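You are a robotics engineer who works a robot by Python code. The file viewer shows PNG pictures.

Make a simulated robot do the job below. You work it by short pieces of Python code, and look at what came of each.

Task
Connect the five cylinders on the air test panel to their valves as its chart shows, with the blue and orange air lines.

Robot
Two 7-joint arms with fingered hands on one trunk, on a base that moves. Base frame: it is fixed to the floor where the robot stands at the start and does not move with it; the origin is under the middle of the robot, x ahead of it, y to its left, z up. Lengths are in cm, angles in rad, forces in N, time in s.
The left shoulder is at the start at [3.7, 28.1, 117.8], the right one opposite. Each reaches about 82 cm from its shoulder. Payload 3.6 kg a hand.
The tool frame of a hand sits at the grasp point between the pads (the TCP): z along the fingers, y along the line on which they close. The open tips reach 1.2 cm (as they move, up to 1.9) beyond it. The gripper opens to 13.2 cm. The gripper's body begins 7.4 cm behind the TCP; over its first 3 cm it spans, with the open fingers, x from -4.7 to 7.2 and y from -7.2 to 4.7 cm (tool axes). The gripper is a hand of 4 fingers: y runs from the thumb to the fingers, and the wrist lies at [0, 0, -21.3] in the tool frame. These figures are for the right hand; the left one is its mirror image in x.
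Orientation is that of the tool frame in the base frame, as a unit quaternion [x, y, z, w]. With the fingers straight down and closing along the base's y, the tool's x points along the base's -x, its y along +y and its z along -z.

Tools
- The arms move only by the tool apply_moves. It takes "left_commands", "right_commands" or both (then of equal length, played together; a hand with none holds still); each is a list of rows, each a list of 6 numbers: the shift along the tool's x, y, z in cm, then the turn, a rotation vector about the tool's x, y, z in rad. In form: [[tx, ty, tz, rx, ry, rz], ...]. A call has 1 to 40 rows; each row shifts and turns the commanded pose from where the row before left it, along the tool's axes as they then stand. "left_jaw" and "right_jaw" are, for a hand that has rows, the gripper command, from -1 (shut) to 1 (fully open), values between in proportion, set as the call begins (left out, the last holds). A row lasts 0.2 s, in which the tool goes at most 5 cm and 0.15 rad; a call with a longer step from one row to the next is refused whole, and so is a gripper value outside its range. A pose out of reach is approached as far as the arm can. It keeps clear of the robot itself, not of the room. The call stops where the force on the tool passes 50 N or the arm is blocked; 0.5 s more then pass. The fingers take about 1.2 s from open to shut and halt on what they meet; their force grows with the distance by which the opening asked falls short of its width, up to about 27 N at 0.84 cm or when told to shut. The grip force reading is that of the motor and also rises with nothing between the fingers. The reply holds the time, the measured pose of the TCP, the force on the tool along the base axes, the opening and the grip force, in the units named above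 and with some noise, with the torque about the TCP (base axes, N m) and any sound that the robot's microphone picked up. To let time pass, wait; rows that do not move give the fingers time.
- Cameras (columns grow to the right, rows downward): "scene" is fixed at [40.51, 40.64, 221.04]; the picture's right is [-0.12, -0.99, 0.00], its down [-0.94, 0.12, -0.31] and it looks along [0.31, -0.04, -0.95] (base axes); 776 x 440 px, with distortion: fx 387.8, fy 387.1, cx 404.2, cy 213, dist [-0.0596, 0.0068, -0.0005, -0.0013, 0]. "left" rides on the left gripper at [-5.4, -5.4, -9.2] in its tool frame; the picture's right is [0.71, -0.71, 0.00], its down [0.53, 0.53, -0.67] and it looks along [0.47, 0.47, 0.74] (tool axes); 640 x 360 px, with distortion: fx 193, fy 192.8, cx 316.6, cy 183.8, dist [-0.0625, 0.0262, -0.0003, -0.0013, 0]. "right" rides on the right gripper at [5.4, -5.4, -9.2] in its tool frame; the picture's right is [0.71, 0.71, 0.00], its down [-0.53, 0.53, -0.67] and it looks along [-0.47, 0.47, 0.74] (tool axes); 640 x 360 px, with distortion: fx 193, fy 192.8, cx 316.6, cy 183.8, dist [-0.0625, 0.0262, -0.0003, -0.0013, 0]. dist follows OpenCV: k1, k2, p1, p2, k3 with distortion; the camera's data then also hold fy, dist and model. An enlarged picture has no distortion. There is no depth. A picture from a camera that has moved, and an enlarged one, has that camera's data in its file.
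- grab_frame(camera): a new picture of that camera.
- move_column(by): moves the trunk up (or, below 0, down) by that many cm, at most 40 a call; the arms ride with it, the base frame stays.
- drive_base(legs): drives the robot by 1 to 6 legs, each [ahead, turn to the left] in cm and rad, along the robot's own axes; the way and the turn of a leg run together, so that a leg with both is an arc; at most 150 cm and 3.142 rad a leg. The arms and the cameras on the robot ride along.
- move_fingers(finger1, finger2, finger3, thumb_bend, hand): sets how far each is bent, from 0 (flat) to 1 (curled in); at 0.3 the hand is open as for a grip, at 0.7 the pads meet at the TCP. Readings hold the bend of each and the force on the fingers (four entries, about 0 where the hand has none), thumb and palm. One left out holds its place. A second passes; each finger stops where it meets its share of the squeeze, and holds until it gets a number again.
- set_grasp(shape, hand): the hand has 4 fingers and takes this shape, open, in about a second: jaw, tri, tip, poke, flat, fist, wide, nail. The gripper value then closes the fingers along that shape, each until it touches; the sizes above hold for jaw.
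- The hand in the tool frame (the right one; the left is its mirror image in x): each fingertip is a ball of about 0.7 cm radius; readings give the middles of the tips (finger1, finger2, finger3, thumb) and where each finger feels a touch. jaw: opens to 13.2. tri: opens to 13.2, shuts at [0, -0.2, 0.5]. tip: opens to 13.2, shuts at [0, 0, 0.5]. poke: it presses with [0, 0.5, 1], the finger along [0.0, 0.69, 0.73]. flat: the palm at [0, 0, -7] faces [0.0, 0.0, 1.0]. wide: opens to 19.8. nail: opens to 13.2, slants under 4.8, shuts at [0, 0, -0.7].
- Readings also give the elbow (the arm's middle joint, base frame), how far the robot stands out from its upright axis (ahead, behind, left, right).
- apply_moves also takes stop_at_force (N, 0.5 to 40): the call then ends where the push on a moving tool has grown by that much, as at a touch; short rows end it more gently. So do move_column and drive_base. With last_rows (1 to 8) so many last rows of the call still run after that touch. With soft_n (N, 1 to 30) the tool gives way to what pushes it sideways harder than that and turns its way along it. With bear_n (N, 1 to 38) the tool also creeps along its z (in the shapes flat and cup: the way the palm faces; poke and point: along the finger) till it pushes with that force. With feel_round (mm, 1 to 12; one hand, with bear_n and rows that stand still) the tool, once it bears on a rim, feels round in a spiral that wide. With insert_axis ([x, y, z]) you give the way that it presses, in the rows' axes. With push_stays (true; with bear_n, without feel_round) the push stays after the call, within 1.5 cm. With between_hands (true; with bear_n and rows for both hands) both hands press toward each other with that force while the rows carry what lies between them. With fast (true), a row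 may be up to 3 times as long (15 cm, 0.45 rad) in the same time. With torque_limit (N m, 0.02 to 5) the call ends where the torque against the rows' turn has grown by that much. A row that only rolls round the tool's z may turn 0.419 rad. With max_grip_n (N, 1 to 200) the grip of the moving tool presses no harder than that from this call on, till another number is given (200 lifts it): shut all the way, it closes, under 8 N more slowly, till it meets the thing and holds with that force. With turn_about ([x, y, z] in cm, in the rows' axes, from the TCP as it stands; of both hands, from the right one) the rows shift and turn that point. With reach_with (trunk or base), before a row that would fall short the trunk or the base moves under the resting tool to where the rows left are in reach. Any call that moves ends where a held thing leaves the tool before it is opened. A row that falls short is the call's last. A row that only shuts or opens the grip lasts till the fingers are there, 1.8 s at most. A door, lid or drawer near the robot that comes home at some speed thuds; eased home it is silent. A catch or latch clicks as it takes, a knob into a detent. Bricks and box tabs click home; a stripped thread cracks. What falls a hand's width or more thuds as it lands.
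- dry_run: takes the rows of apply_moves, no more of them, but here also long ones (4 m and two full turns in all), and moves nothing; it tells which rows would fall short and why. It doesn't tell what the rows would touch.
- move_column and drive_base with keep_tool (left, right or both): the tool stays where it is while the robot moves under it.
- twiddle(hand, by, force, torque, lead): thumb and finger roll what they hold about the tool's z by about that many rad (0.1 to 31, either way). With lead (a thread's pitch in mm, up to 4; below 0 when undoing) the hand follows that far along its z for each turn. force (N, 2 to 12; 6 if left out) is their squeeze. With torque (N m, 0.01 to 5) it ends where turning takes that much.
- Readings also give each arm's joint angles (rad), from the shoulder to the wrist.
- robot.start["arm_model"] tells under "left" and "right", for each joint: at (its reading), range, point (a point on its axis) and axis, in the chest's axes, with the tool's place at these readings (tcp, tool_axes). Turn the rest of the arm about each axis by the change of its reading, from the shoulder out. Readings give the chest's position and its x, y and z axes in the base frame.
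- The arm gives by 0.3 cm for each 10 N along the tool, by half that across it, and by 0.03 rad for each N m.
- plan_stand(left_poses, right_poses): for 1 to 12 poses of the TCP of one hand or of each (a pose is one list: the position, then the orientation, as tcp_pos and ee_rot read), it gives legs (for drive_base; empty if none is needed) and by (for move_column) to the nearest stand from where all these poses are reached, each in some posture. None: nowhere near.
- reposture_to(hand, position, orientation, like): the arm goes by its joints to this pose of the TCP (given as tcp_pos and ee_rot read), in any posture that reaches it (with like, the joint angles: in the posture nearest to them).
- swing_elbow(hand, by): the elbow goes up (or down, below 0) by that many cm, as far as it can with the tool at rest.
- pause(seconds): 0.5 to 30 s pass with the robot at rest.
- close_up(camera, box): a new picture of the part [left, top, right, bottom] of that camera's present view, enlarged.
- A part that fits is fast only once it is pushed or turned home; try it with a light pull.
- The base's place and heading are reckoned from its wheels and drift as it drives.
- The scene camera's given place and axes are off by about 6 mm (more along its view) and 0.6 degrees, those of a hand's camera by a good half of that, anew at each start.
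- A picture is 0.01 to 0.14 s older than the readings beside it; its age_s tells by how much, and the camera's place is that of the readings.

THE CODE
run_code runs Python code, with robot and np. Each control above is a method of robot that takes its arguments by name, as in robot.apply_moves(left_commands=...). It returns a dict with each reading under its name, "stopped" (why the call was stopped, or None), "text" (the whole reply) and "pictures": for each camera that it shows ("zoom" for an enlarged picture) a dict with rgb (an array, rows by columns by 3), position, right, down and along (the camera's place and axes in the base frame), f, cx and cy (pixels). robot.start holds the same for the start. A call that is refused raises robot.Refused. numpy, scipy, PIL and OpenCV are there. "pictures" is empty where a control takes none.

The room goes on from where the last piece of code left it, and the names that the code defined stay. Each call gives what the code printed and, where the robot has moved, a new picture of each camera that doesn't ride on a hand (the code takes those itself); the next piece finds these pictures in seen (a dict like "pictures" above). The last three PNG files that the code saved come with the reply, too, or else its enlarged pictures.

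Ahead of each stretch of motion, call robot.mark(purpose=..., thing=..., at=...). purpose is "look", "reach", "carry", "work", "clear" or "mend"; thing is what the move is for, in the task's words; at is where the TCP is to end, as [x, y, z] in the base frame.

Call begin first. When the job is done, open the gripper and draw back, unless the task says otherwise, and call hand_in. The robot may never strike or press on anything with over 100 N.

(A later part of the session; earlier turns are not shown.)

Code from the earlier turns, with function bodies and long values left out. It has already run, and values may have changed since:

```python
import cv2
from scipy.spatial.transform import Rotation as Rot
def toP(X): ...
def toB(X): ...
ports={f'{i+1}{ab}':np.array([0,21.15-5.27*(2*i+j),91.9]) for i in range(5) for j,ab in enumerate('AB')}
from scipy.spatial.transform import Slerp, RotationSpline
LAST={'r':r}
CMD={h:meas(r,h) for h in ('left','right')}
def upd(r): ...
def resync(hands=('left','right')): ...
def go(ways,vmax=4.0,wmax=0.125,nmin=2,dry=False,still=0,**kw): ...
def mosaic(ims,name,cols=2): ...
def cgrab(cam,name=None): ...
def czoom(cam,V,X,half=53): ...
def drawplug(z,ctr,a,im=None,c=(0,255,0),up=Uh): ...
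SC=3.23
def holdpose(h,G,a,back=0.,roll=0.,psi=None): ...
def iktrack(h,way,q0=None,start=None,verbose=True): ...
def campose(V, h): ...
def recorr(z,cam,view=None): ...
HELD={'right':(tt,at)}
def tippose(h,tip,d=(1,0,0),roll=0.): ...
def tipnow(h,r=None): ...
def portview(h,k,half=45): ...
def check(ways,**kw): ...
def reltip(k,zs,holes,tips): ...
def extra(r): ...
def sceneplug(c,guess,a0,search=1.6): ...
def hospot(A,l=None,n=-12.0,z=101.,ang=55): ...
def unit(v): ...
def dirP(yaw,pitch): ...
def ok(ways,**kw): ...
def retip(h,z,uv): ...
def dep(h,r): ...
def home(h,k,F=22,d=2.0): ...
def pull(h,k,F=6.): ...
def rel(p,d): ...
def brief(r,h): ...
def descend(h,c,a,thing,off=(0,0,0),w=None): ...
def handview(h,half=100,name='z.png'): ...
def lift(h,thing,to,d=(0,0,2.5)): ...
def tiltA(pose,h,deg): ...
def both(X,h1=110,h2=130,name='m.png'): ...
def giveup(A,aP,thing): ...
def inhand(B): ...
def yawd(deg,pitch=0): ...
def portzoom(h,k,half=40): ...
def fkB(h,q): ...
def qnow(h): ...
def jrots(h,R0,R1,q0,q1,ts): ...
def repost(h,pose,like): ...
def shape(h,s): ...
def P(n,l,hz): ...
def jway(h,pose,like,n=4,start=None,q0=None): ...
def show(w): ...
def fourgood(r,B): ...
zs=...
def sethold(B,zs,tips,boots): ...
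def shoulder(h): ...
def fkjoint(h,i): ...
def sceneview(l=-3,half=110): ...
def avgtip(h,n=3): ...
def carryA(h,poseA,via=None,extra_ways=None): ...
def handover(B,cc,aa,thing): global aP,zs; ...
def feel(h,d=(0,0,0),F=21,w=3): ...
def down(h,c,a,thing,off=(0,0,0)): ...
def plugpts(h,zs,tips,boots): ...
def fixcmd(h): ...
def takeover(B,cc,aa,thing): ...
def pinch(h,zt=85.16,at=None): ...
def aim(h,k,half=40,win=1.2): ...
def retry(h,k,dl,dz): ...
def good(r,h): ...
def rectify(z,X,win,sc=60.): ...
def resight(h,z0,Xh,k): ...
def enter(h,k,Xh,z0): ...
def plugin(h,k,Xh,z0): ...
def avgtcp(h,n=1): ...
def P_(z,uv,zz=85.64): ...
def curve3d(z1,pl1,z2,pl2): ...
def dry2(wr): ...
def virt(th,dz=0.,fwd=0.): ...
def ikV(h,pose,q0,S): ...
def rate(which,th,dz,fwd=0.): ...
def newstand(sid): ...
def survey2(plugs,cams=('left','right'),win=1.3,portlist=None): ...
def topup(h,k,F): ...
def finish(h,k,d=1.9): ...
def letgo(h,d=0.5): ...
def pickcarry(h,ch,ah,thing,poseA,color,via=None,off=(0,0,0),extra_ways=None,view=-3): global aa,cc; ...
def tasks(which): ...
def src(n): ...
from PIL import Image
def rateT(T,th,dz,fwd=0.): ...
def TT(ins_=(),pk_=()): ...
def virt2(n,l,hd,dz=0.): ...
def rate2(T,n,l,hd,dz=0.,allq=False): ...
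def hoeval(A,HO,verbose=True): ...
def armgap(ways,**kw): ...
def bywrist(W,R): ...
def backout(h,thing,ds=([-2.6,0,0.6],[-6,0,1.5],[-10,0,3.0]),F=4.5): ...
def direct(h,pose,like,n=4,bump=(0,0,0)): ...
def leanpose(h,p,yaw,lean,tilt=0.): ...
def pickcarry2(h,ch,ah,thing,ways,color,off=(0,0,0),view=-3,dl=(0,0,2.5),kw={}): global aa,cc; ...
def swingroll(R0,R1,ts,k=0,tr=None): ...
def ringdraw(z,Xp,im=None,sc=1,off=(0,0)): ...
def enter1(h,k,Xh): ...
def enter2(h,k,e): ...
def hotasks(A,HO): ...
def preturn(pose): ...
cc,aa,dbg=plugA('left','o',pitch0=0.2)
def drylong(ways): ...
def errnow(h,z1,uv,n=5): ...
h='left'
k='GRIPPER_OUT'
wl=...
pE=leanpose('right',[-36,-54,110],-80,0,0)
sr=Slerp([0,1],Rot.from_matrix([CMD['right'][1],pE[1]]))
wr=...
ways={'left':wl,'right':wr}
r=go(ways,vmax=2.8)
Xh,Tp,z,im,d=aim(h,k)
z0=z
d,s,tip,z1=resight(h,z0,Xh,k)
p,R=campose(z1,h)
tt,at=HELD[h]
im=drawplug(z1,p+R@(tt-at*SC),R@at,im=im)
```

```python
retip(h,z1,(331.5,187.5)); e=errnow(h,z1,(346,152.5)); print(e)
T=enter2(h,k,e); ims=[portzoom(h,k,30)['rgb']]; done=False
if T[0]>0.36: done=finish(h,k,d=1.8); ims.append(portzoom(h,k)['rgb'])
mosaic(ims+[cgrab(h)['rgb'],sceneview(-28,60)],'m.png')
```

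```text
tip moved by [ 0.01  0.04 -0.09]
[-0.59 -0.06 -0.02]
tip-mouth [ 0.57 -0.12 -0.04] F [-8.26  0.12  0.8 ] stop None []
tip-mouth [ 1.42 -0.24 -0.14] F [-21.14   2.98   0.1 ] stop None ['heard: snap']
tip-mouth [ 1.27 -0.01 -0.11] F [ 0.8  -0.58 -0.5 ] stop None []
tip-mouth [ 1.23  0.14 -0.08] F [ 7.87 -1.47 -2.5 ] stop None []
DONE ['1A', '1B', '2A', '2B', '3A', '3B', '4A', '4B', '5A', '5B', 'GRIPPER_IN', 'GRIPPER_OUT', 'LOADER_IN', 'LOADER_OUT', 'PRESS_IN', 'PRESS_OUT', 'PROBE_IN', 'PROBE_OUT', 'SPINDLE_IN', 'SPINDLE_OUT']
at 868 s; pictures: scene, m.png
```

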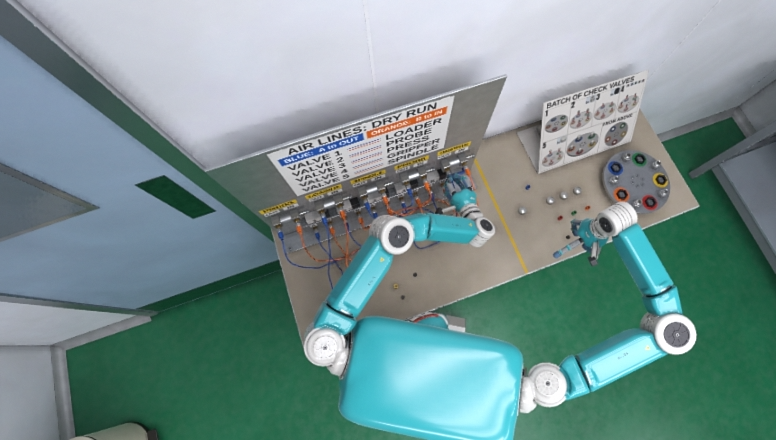

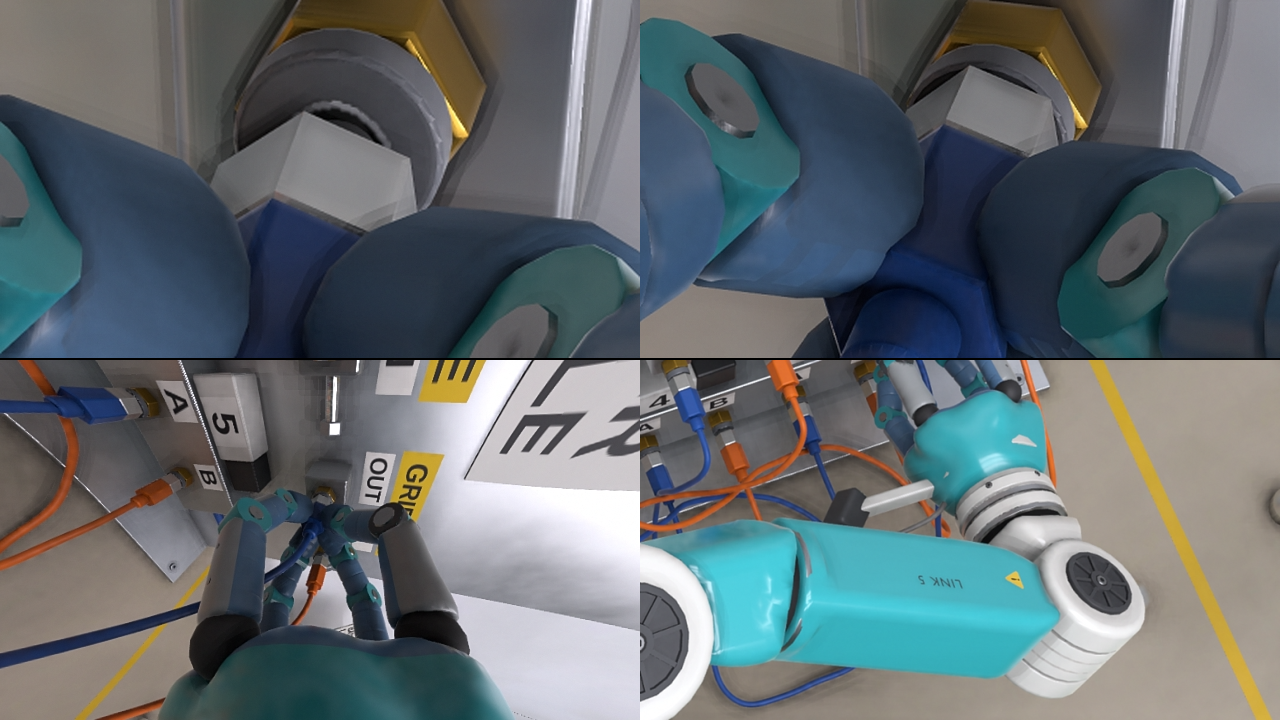

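```python
r=backout('left','blue air line in GRIPPER OUT',ds=([-2.6,0.2,1.2],[-5,1,3.5],[-7.5,2.5,6]))
fixcmd('left'); print(qnow('left'))
mosaic([cgrab('left')['rgb'],sceneview(-28,70)],'m.png')
pE=holdpose('left',[-32,-33,113],dirP(-62,2),0); W1=toP(pE[0]-pE[1]@[0,0,21.3]); Wa=toP(CMD['left'][0]-CMD['left'][1]@[0,0,21.3]); print(Wa,W1)
sb=Slerp([0,1],Rot.from_matrix([CMD['left'][1],pE[1]]))
wl=[bywrist(Wa+(W1-Wa)*t+[b,0,0.5*b],sb(u).as_matrix()) for t,u,b in ((0.35,0.4,1.5),(0.72,0.8,1.0))]+[pE]
print(check({'left':wl}),[toP(x[0]).round(1) for x in wl],armgap({'left':wl})); iktrack('left',wl)
```

```text
left TCP [ -2.61 -27.16 105.16] F [0.58 0.8  0.1 ] ff [0.0, 0.0, 0.0, 0.0, 0.0, 0.0] tips [0.02 2.42 0.5 ] [-0.02 -2.43  0.52] side -2.82 2.38 [] 
left TCP [-10.12 -24.65 111.02] F [-0.2   0.04 -0.3 ] ff [0.1, 0.0, 0.0, 0.1, 0.0, 0.1] tips [0.01 2.53 0.49] [-0.03 -2.58  0.41] side -2.59 2.49 [] 
[]
left cmd offset [ 0.2  -0.08  0.08]
[ 2.    0.14 -1.77  1.49  0.93 -1.87 -0.13]
[-30.58 -24.17 116.51] [-41.64 -14.87 120.47]
every row is in reach [array([-14.5, -29.6, 112.6]), array([-24.5, -32.8, 113. ]), array([-32.2, -32.5, 113.2])] [19.2 19.7 20.4 20.8 20.  18.9 17.9 17.1 16.  15.4 15.4]
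left err 0.00 min|q6| 1.61 [ 2.06  0.2  -1.74  1.67  0.78 -1.61 -0.23] elbow [-19.43   0.74 132.31]
left err 0.00 min|q6| 1.40 [ 2.1   0.21 -1.66  1.85  0.65 -1.4  -0.28] elbow [-20.14   0.96 133.85]
left err 0.00 min|q6| 1.35 [ 2.14  0.18 -1.6   1.96  0.62 -1.35 -0.28] elbow [-21.48   0.36 134.6 ]
at 874 s; pictures: scene, m.png
```

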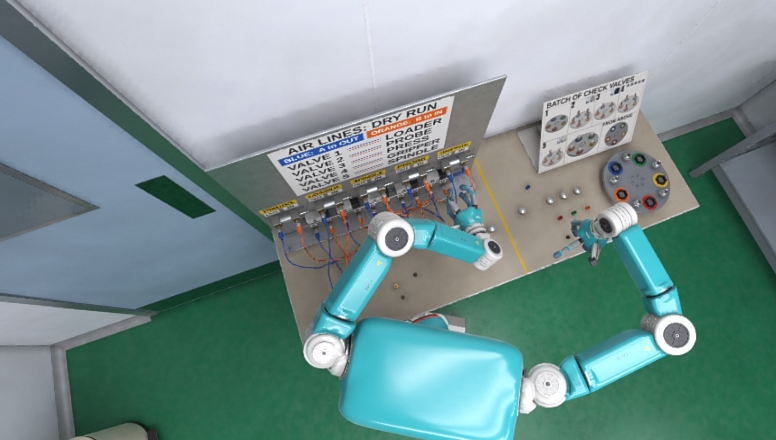

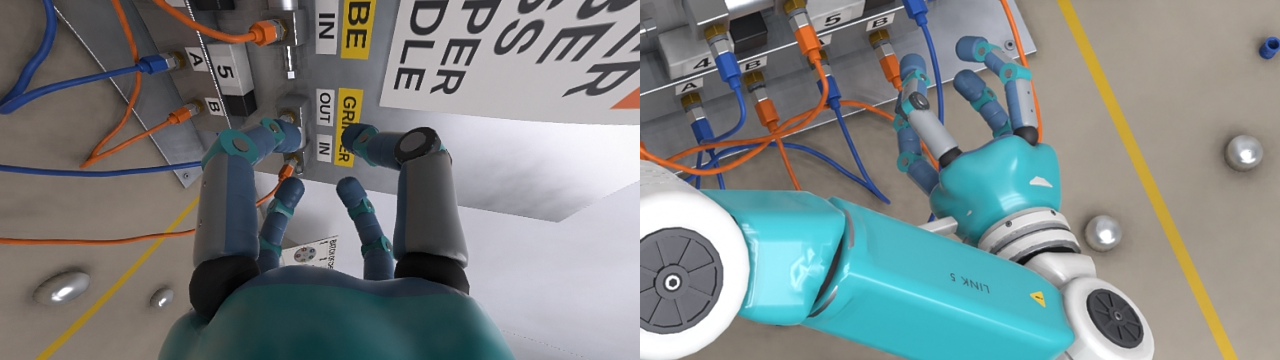

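```python
pE=holdpose('left',[-30,-24,114],dirP(-55,2),0); W1=toP(pE[0]-pE[1]@[0,0,21.3]); print(W1)
sb=Slerp([0,1],Rot.from_matrix([CMD['left'][1],pE[1]]))
wl=[bywrist(Wa+(W1-Wa)*t+[b,0,0.5*b],sb(u).as_matrix()) for t,u,b in ((0.35,0.4,1.5),(0.72,0.8,1.0))]+[pE]
t=check({'left':wl}); print(t)
if not t.startswith('every row'):
    pE=holdpose('left',[-31,-30,114],dirP(-62,2),0); W1=toP(pE[0]-pE[1]@[0,0,21.3]); sb=Slerp([0,1],Rot.from_matrix([CMD['left'][1],pE[1]]))
    wl=[bywrist(Wa+(W1-Wa)*t+[b,0,0.5*b],sb(u).as_matrix()) for t,u,b in ((0.35,0.4,1.5),(0.72,0.8,1.0))]+[pE]
ways={'left':wl,'right':[rel(CMD['right'],[-1*i,-0.5*i,0.7*i]) for i in (1,2,3)]}; ok(ways); print(armgap(ways))
robot.mark(purpose='clear',thing='air test panel (job done, hands clear)',at=[float(x) for x in pE[0]])
r=go(ways,left_jaw=1.0,right_jaw=1.0); brief(r,'left'); brief(r,'right'); print(extra(r))
S=cgrab('scene')
a=czoom('scene',S,toB([-8,17,94]),62)['rgb']; b=czoom('scene',S,toB([-8,-17,94]),62)['rgb']
Image.fromarray(np.hstack([a,b])).save('s.png'); mosaic([cgrab('left')['rgb'],cgrab('right')['rgb']],'m.png')
```

```text
[-41.78  -7.18 121.47]
every row is in reach
[19.6 21.  22.9 24.3 24.7 24.9 25.2 25.2 25.9 26.4]
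left TCP [-30.44 -23.42 114.21] F [-0.06 -0.29 -0.3 ] ff [0.0, 0.0, 0.0, 0.1, 0.0, 0.0] tips [0.01 7.31 0.45] [ 0.01 -7.16  0.43] side -7.28 7.24 [] 
right TCP [-38.93 -55.4  112.01] F [-0.07  0.63 -0.5 ] ff [0.1, 0.0, 0.0, 0.1, 0.0, 0.1] tips [0.04 7.26 0.6 ] [ 0.05 -7.33  0.49] side 9.25 -9.53 [] 
[]
at 876 s; pictures: scene, s.png, m.png
```

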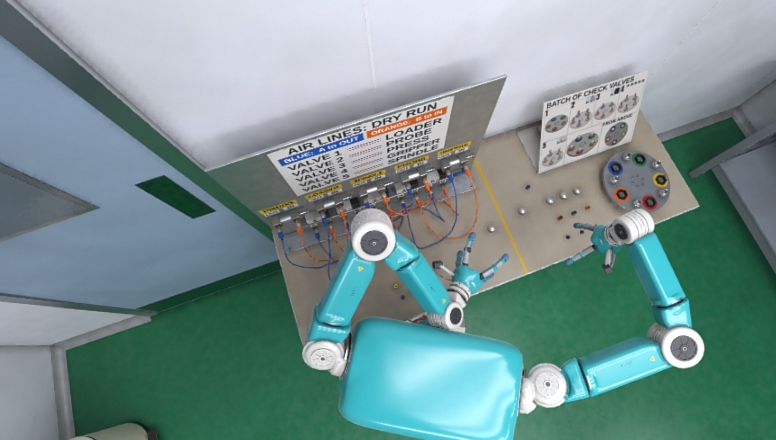

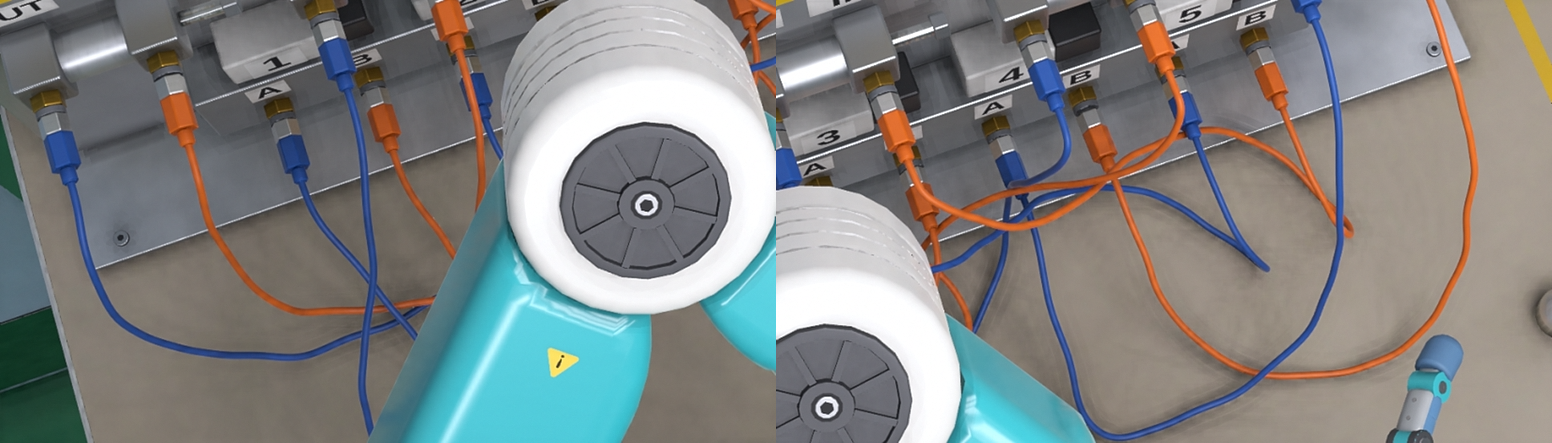

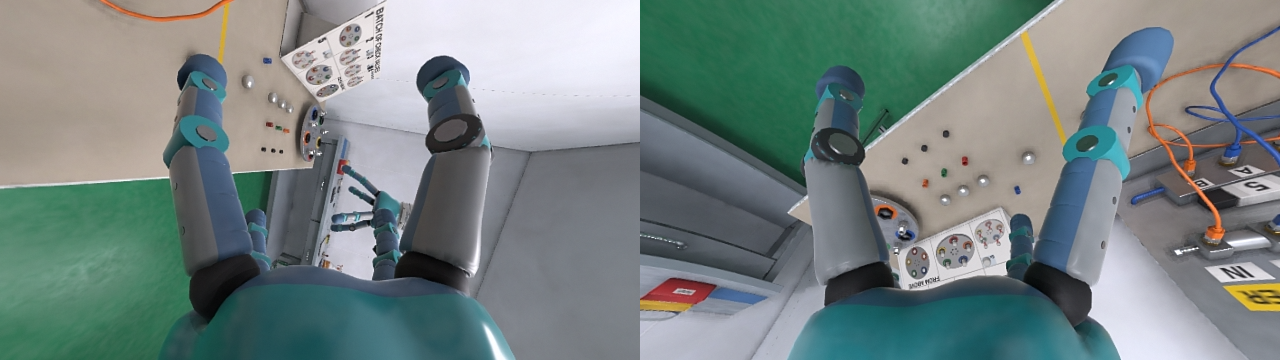

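```python
x,y,hd=LAST['r']['robot x, y, heading']; dv=-18*np.array([np.cos(hd),np.sin(hd),0])
robot.mark(purpose='clear',thing='air test panel (step back, job done)',at=[float(v) for v in CMD['left'][0]+dv])
r=upd(robot.drive_base(legs=[[-18,0]])); print(r['stopped'],extra(r),r['robot x, y, heading']); resync()
S=cgrab('scene')
ims=[czoom('scene',S,toB([-4,l,97]),53)['rgb'] for l in (21,0,-22)]+[czoom('scene',S,toB([-10,0,92]),105)['rgb']]
mosaic(ims,'m.png')
```

```text
None [] [11.54, 40.46, -0.329]
at 878 s; pictures: scene, m.png
```

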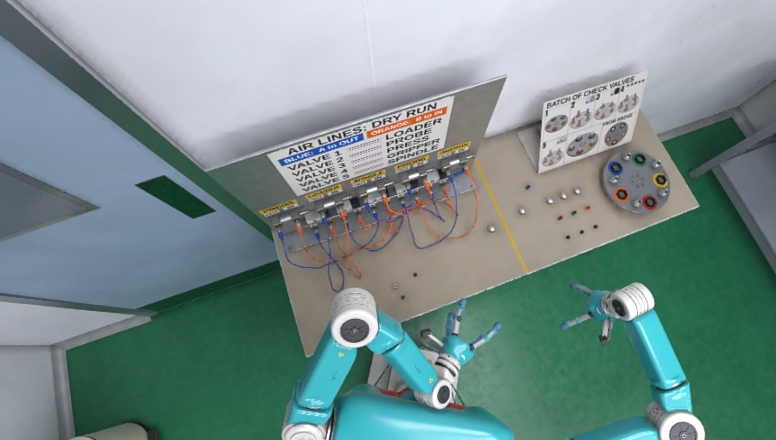

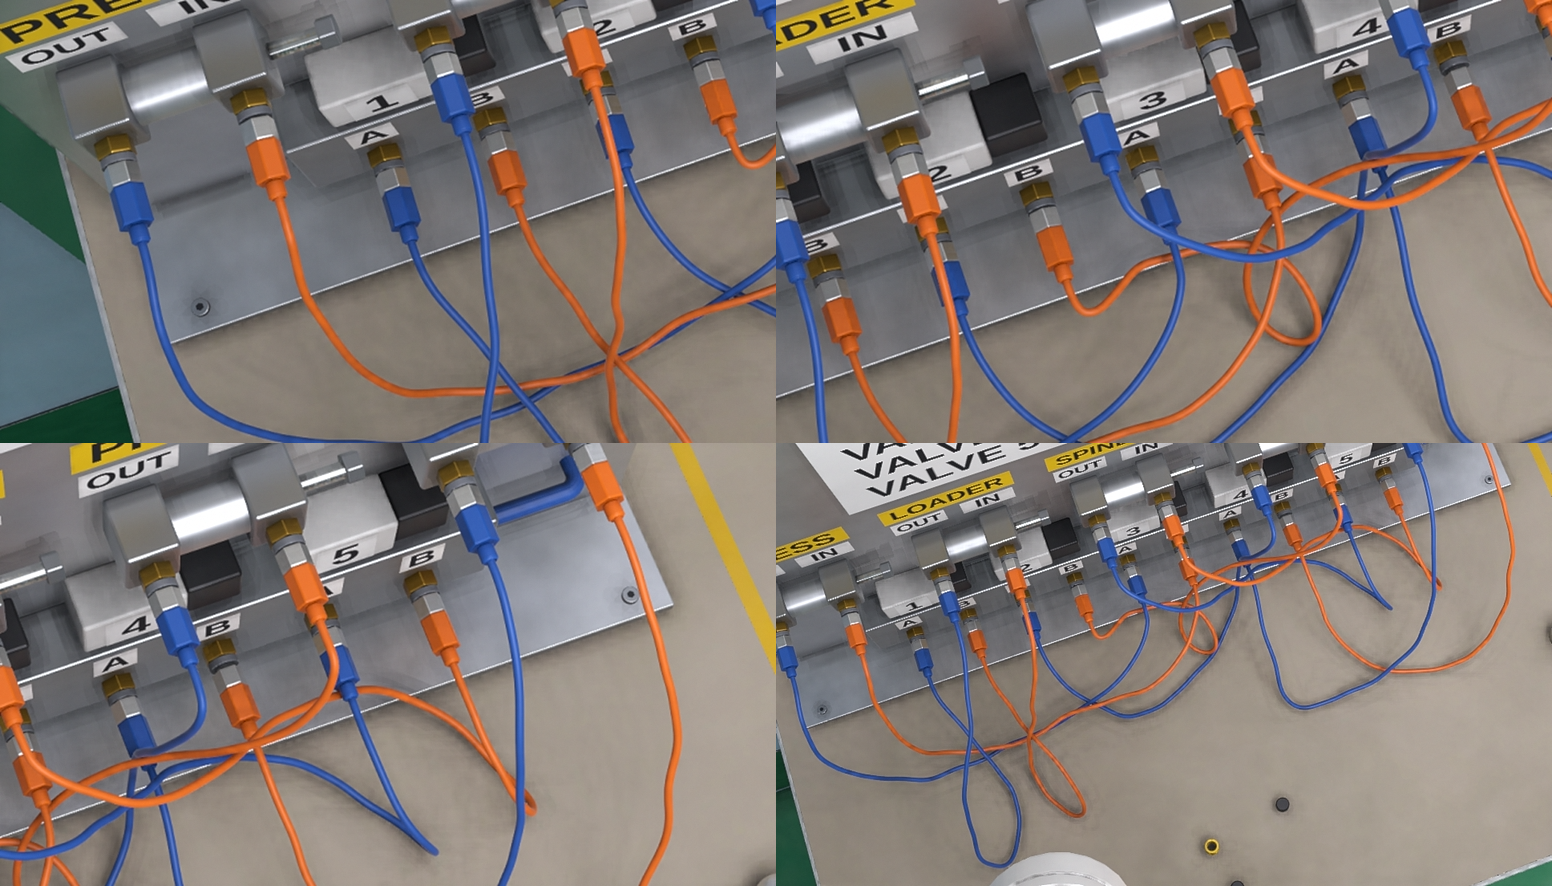

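```python
a=robot.close_up(camera='scene',box=[255,90,485,220])['pictures']['zoom']['rgb']
b=robot.close_up(camera='scene',box=[400,135,506,195])['pictures']['zoom']['rgb']
s0=robot.start['pictures']['scene']['rgb']; s1=robot.grab_frame(camera='scene')['pictures']['scene']['rgb']
c0=cv2.resize(s0[60:320,270:725],(776,443),interpolation=cv2.INTER_CUBIC); c1=cv2.resize(s1[60:320,270:725],(776,443),interpolation=cv2.INTER_CUBIC)
mosaic([a,b,c0,c1],'m.png')
```

```text
at 878 s; pictures: m.png
```

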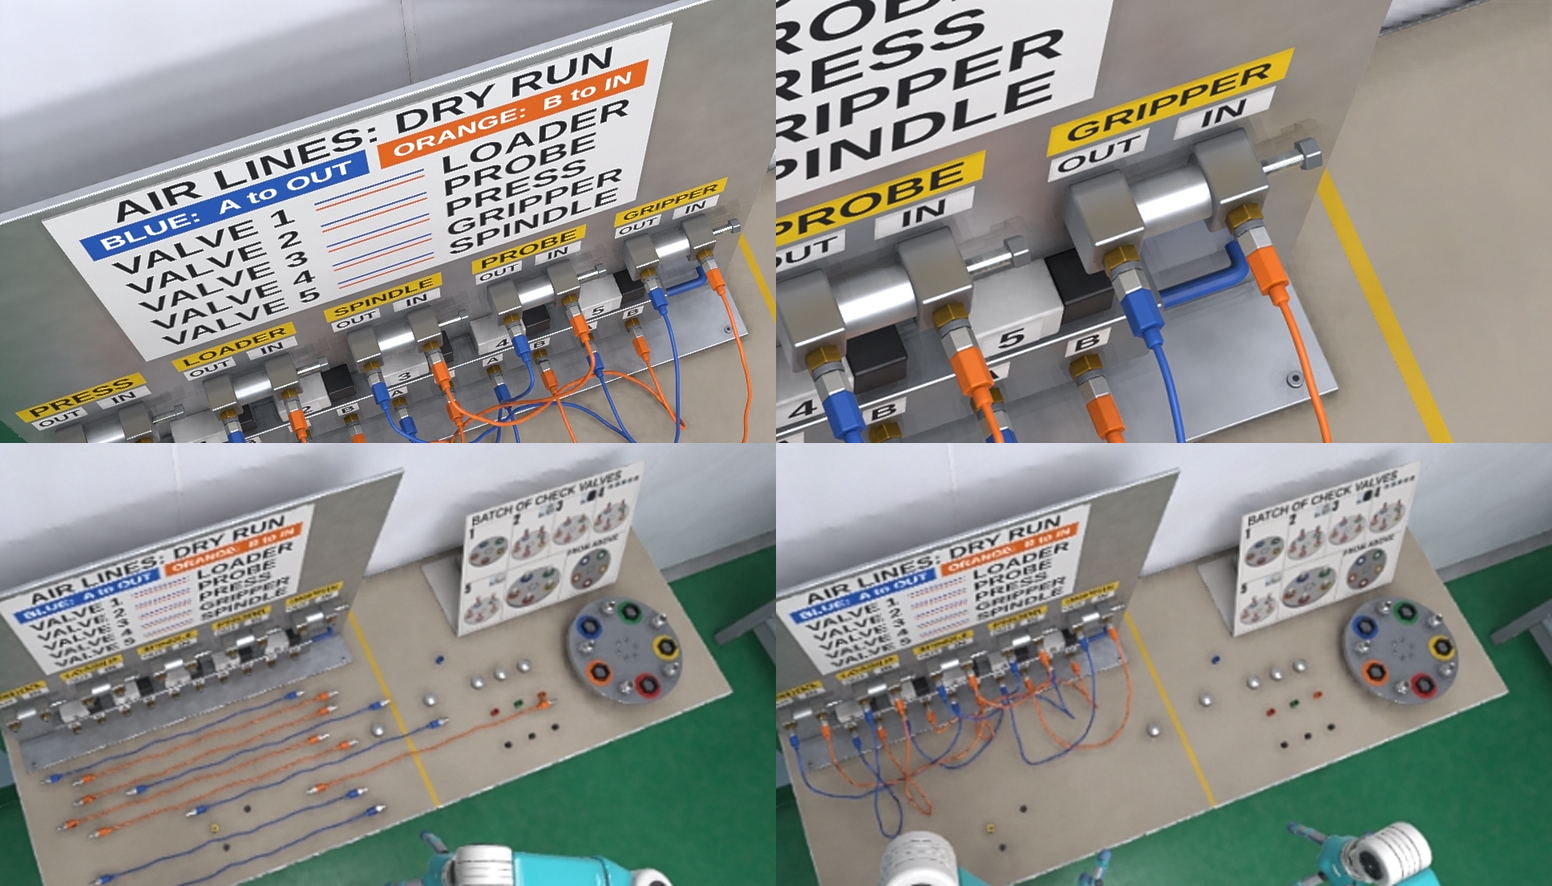

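Request:
hand_in()

```text
Handed in.
```

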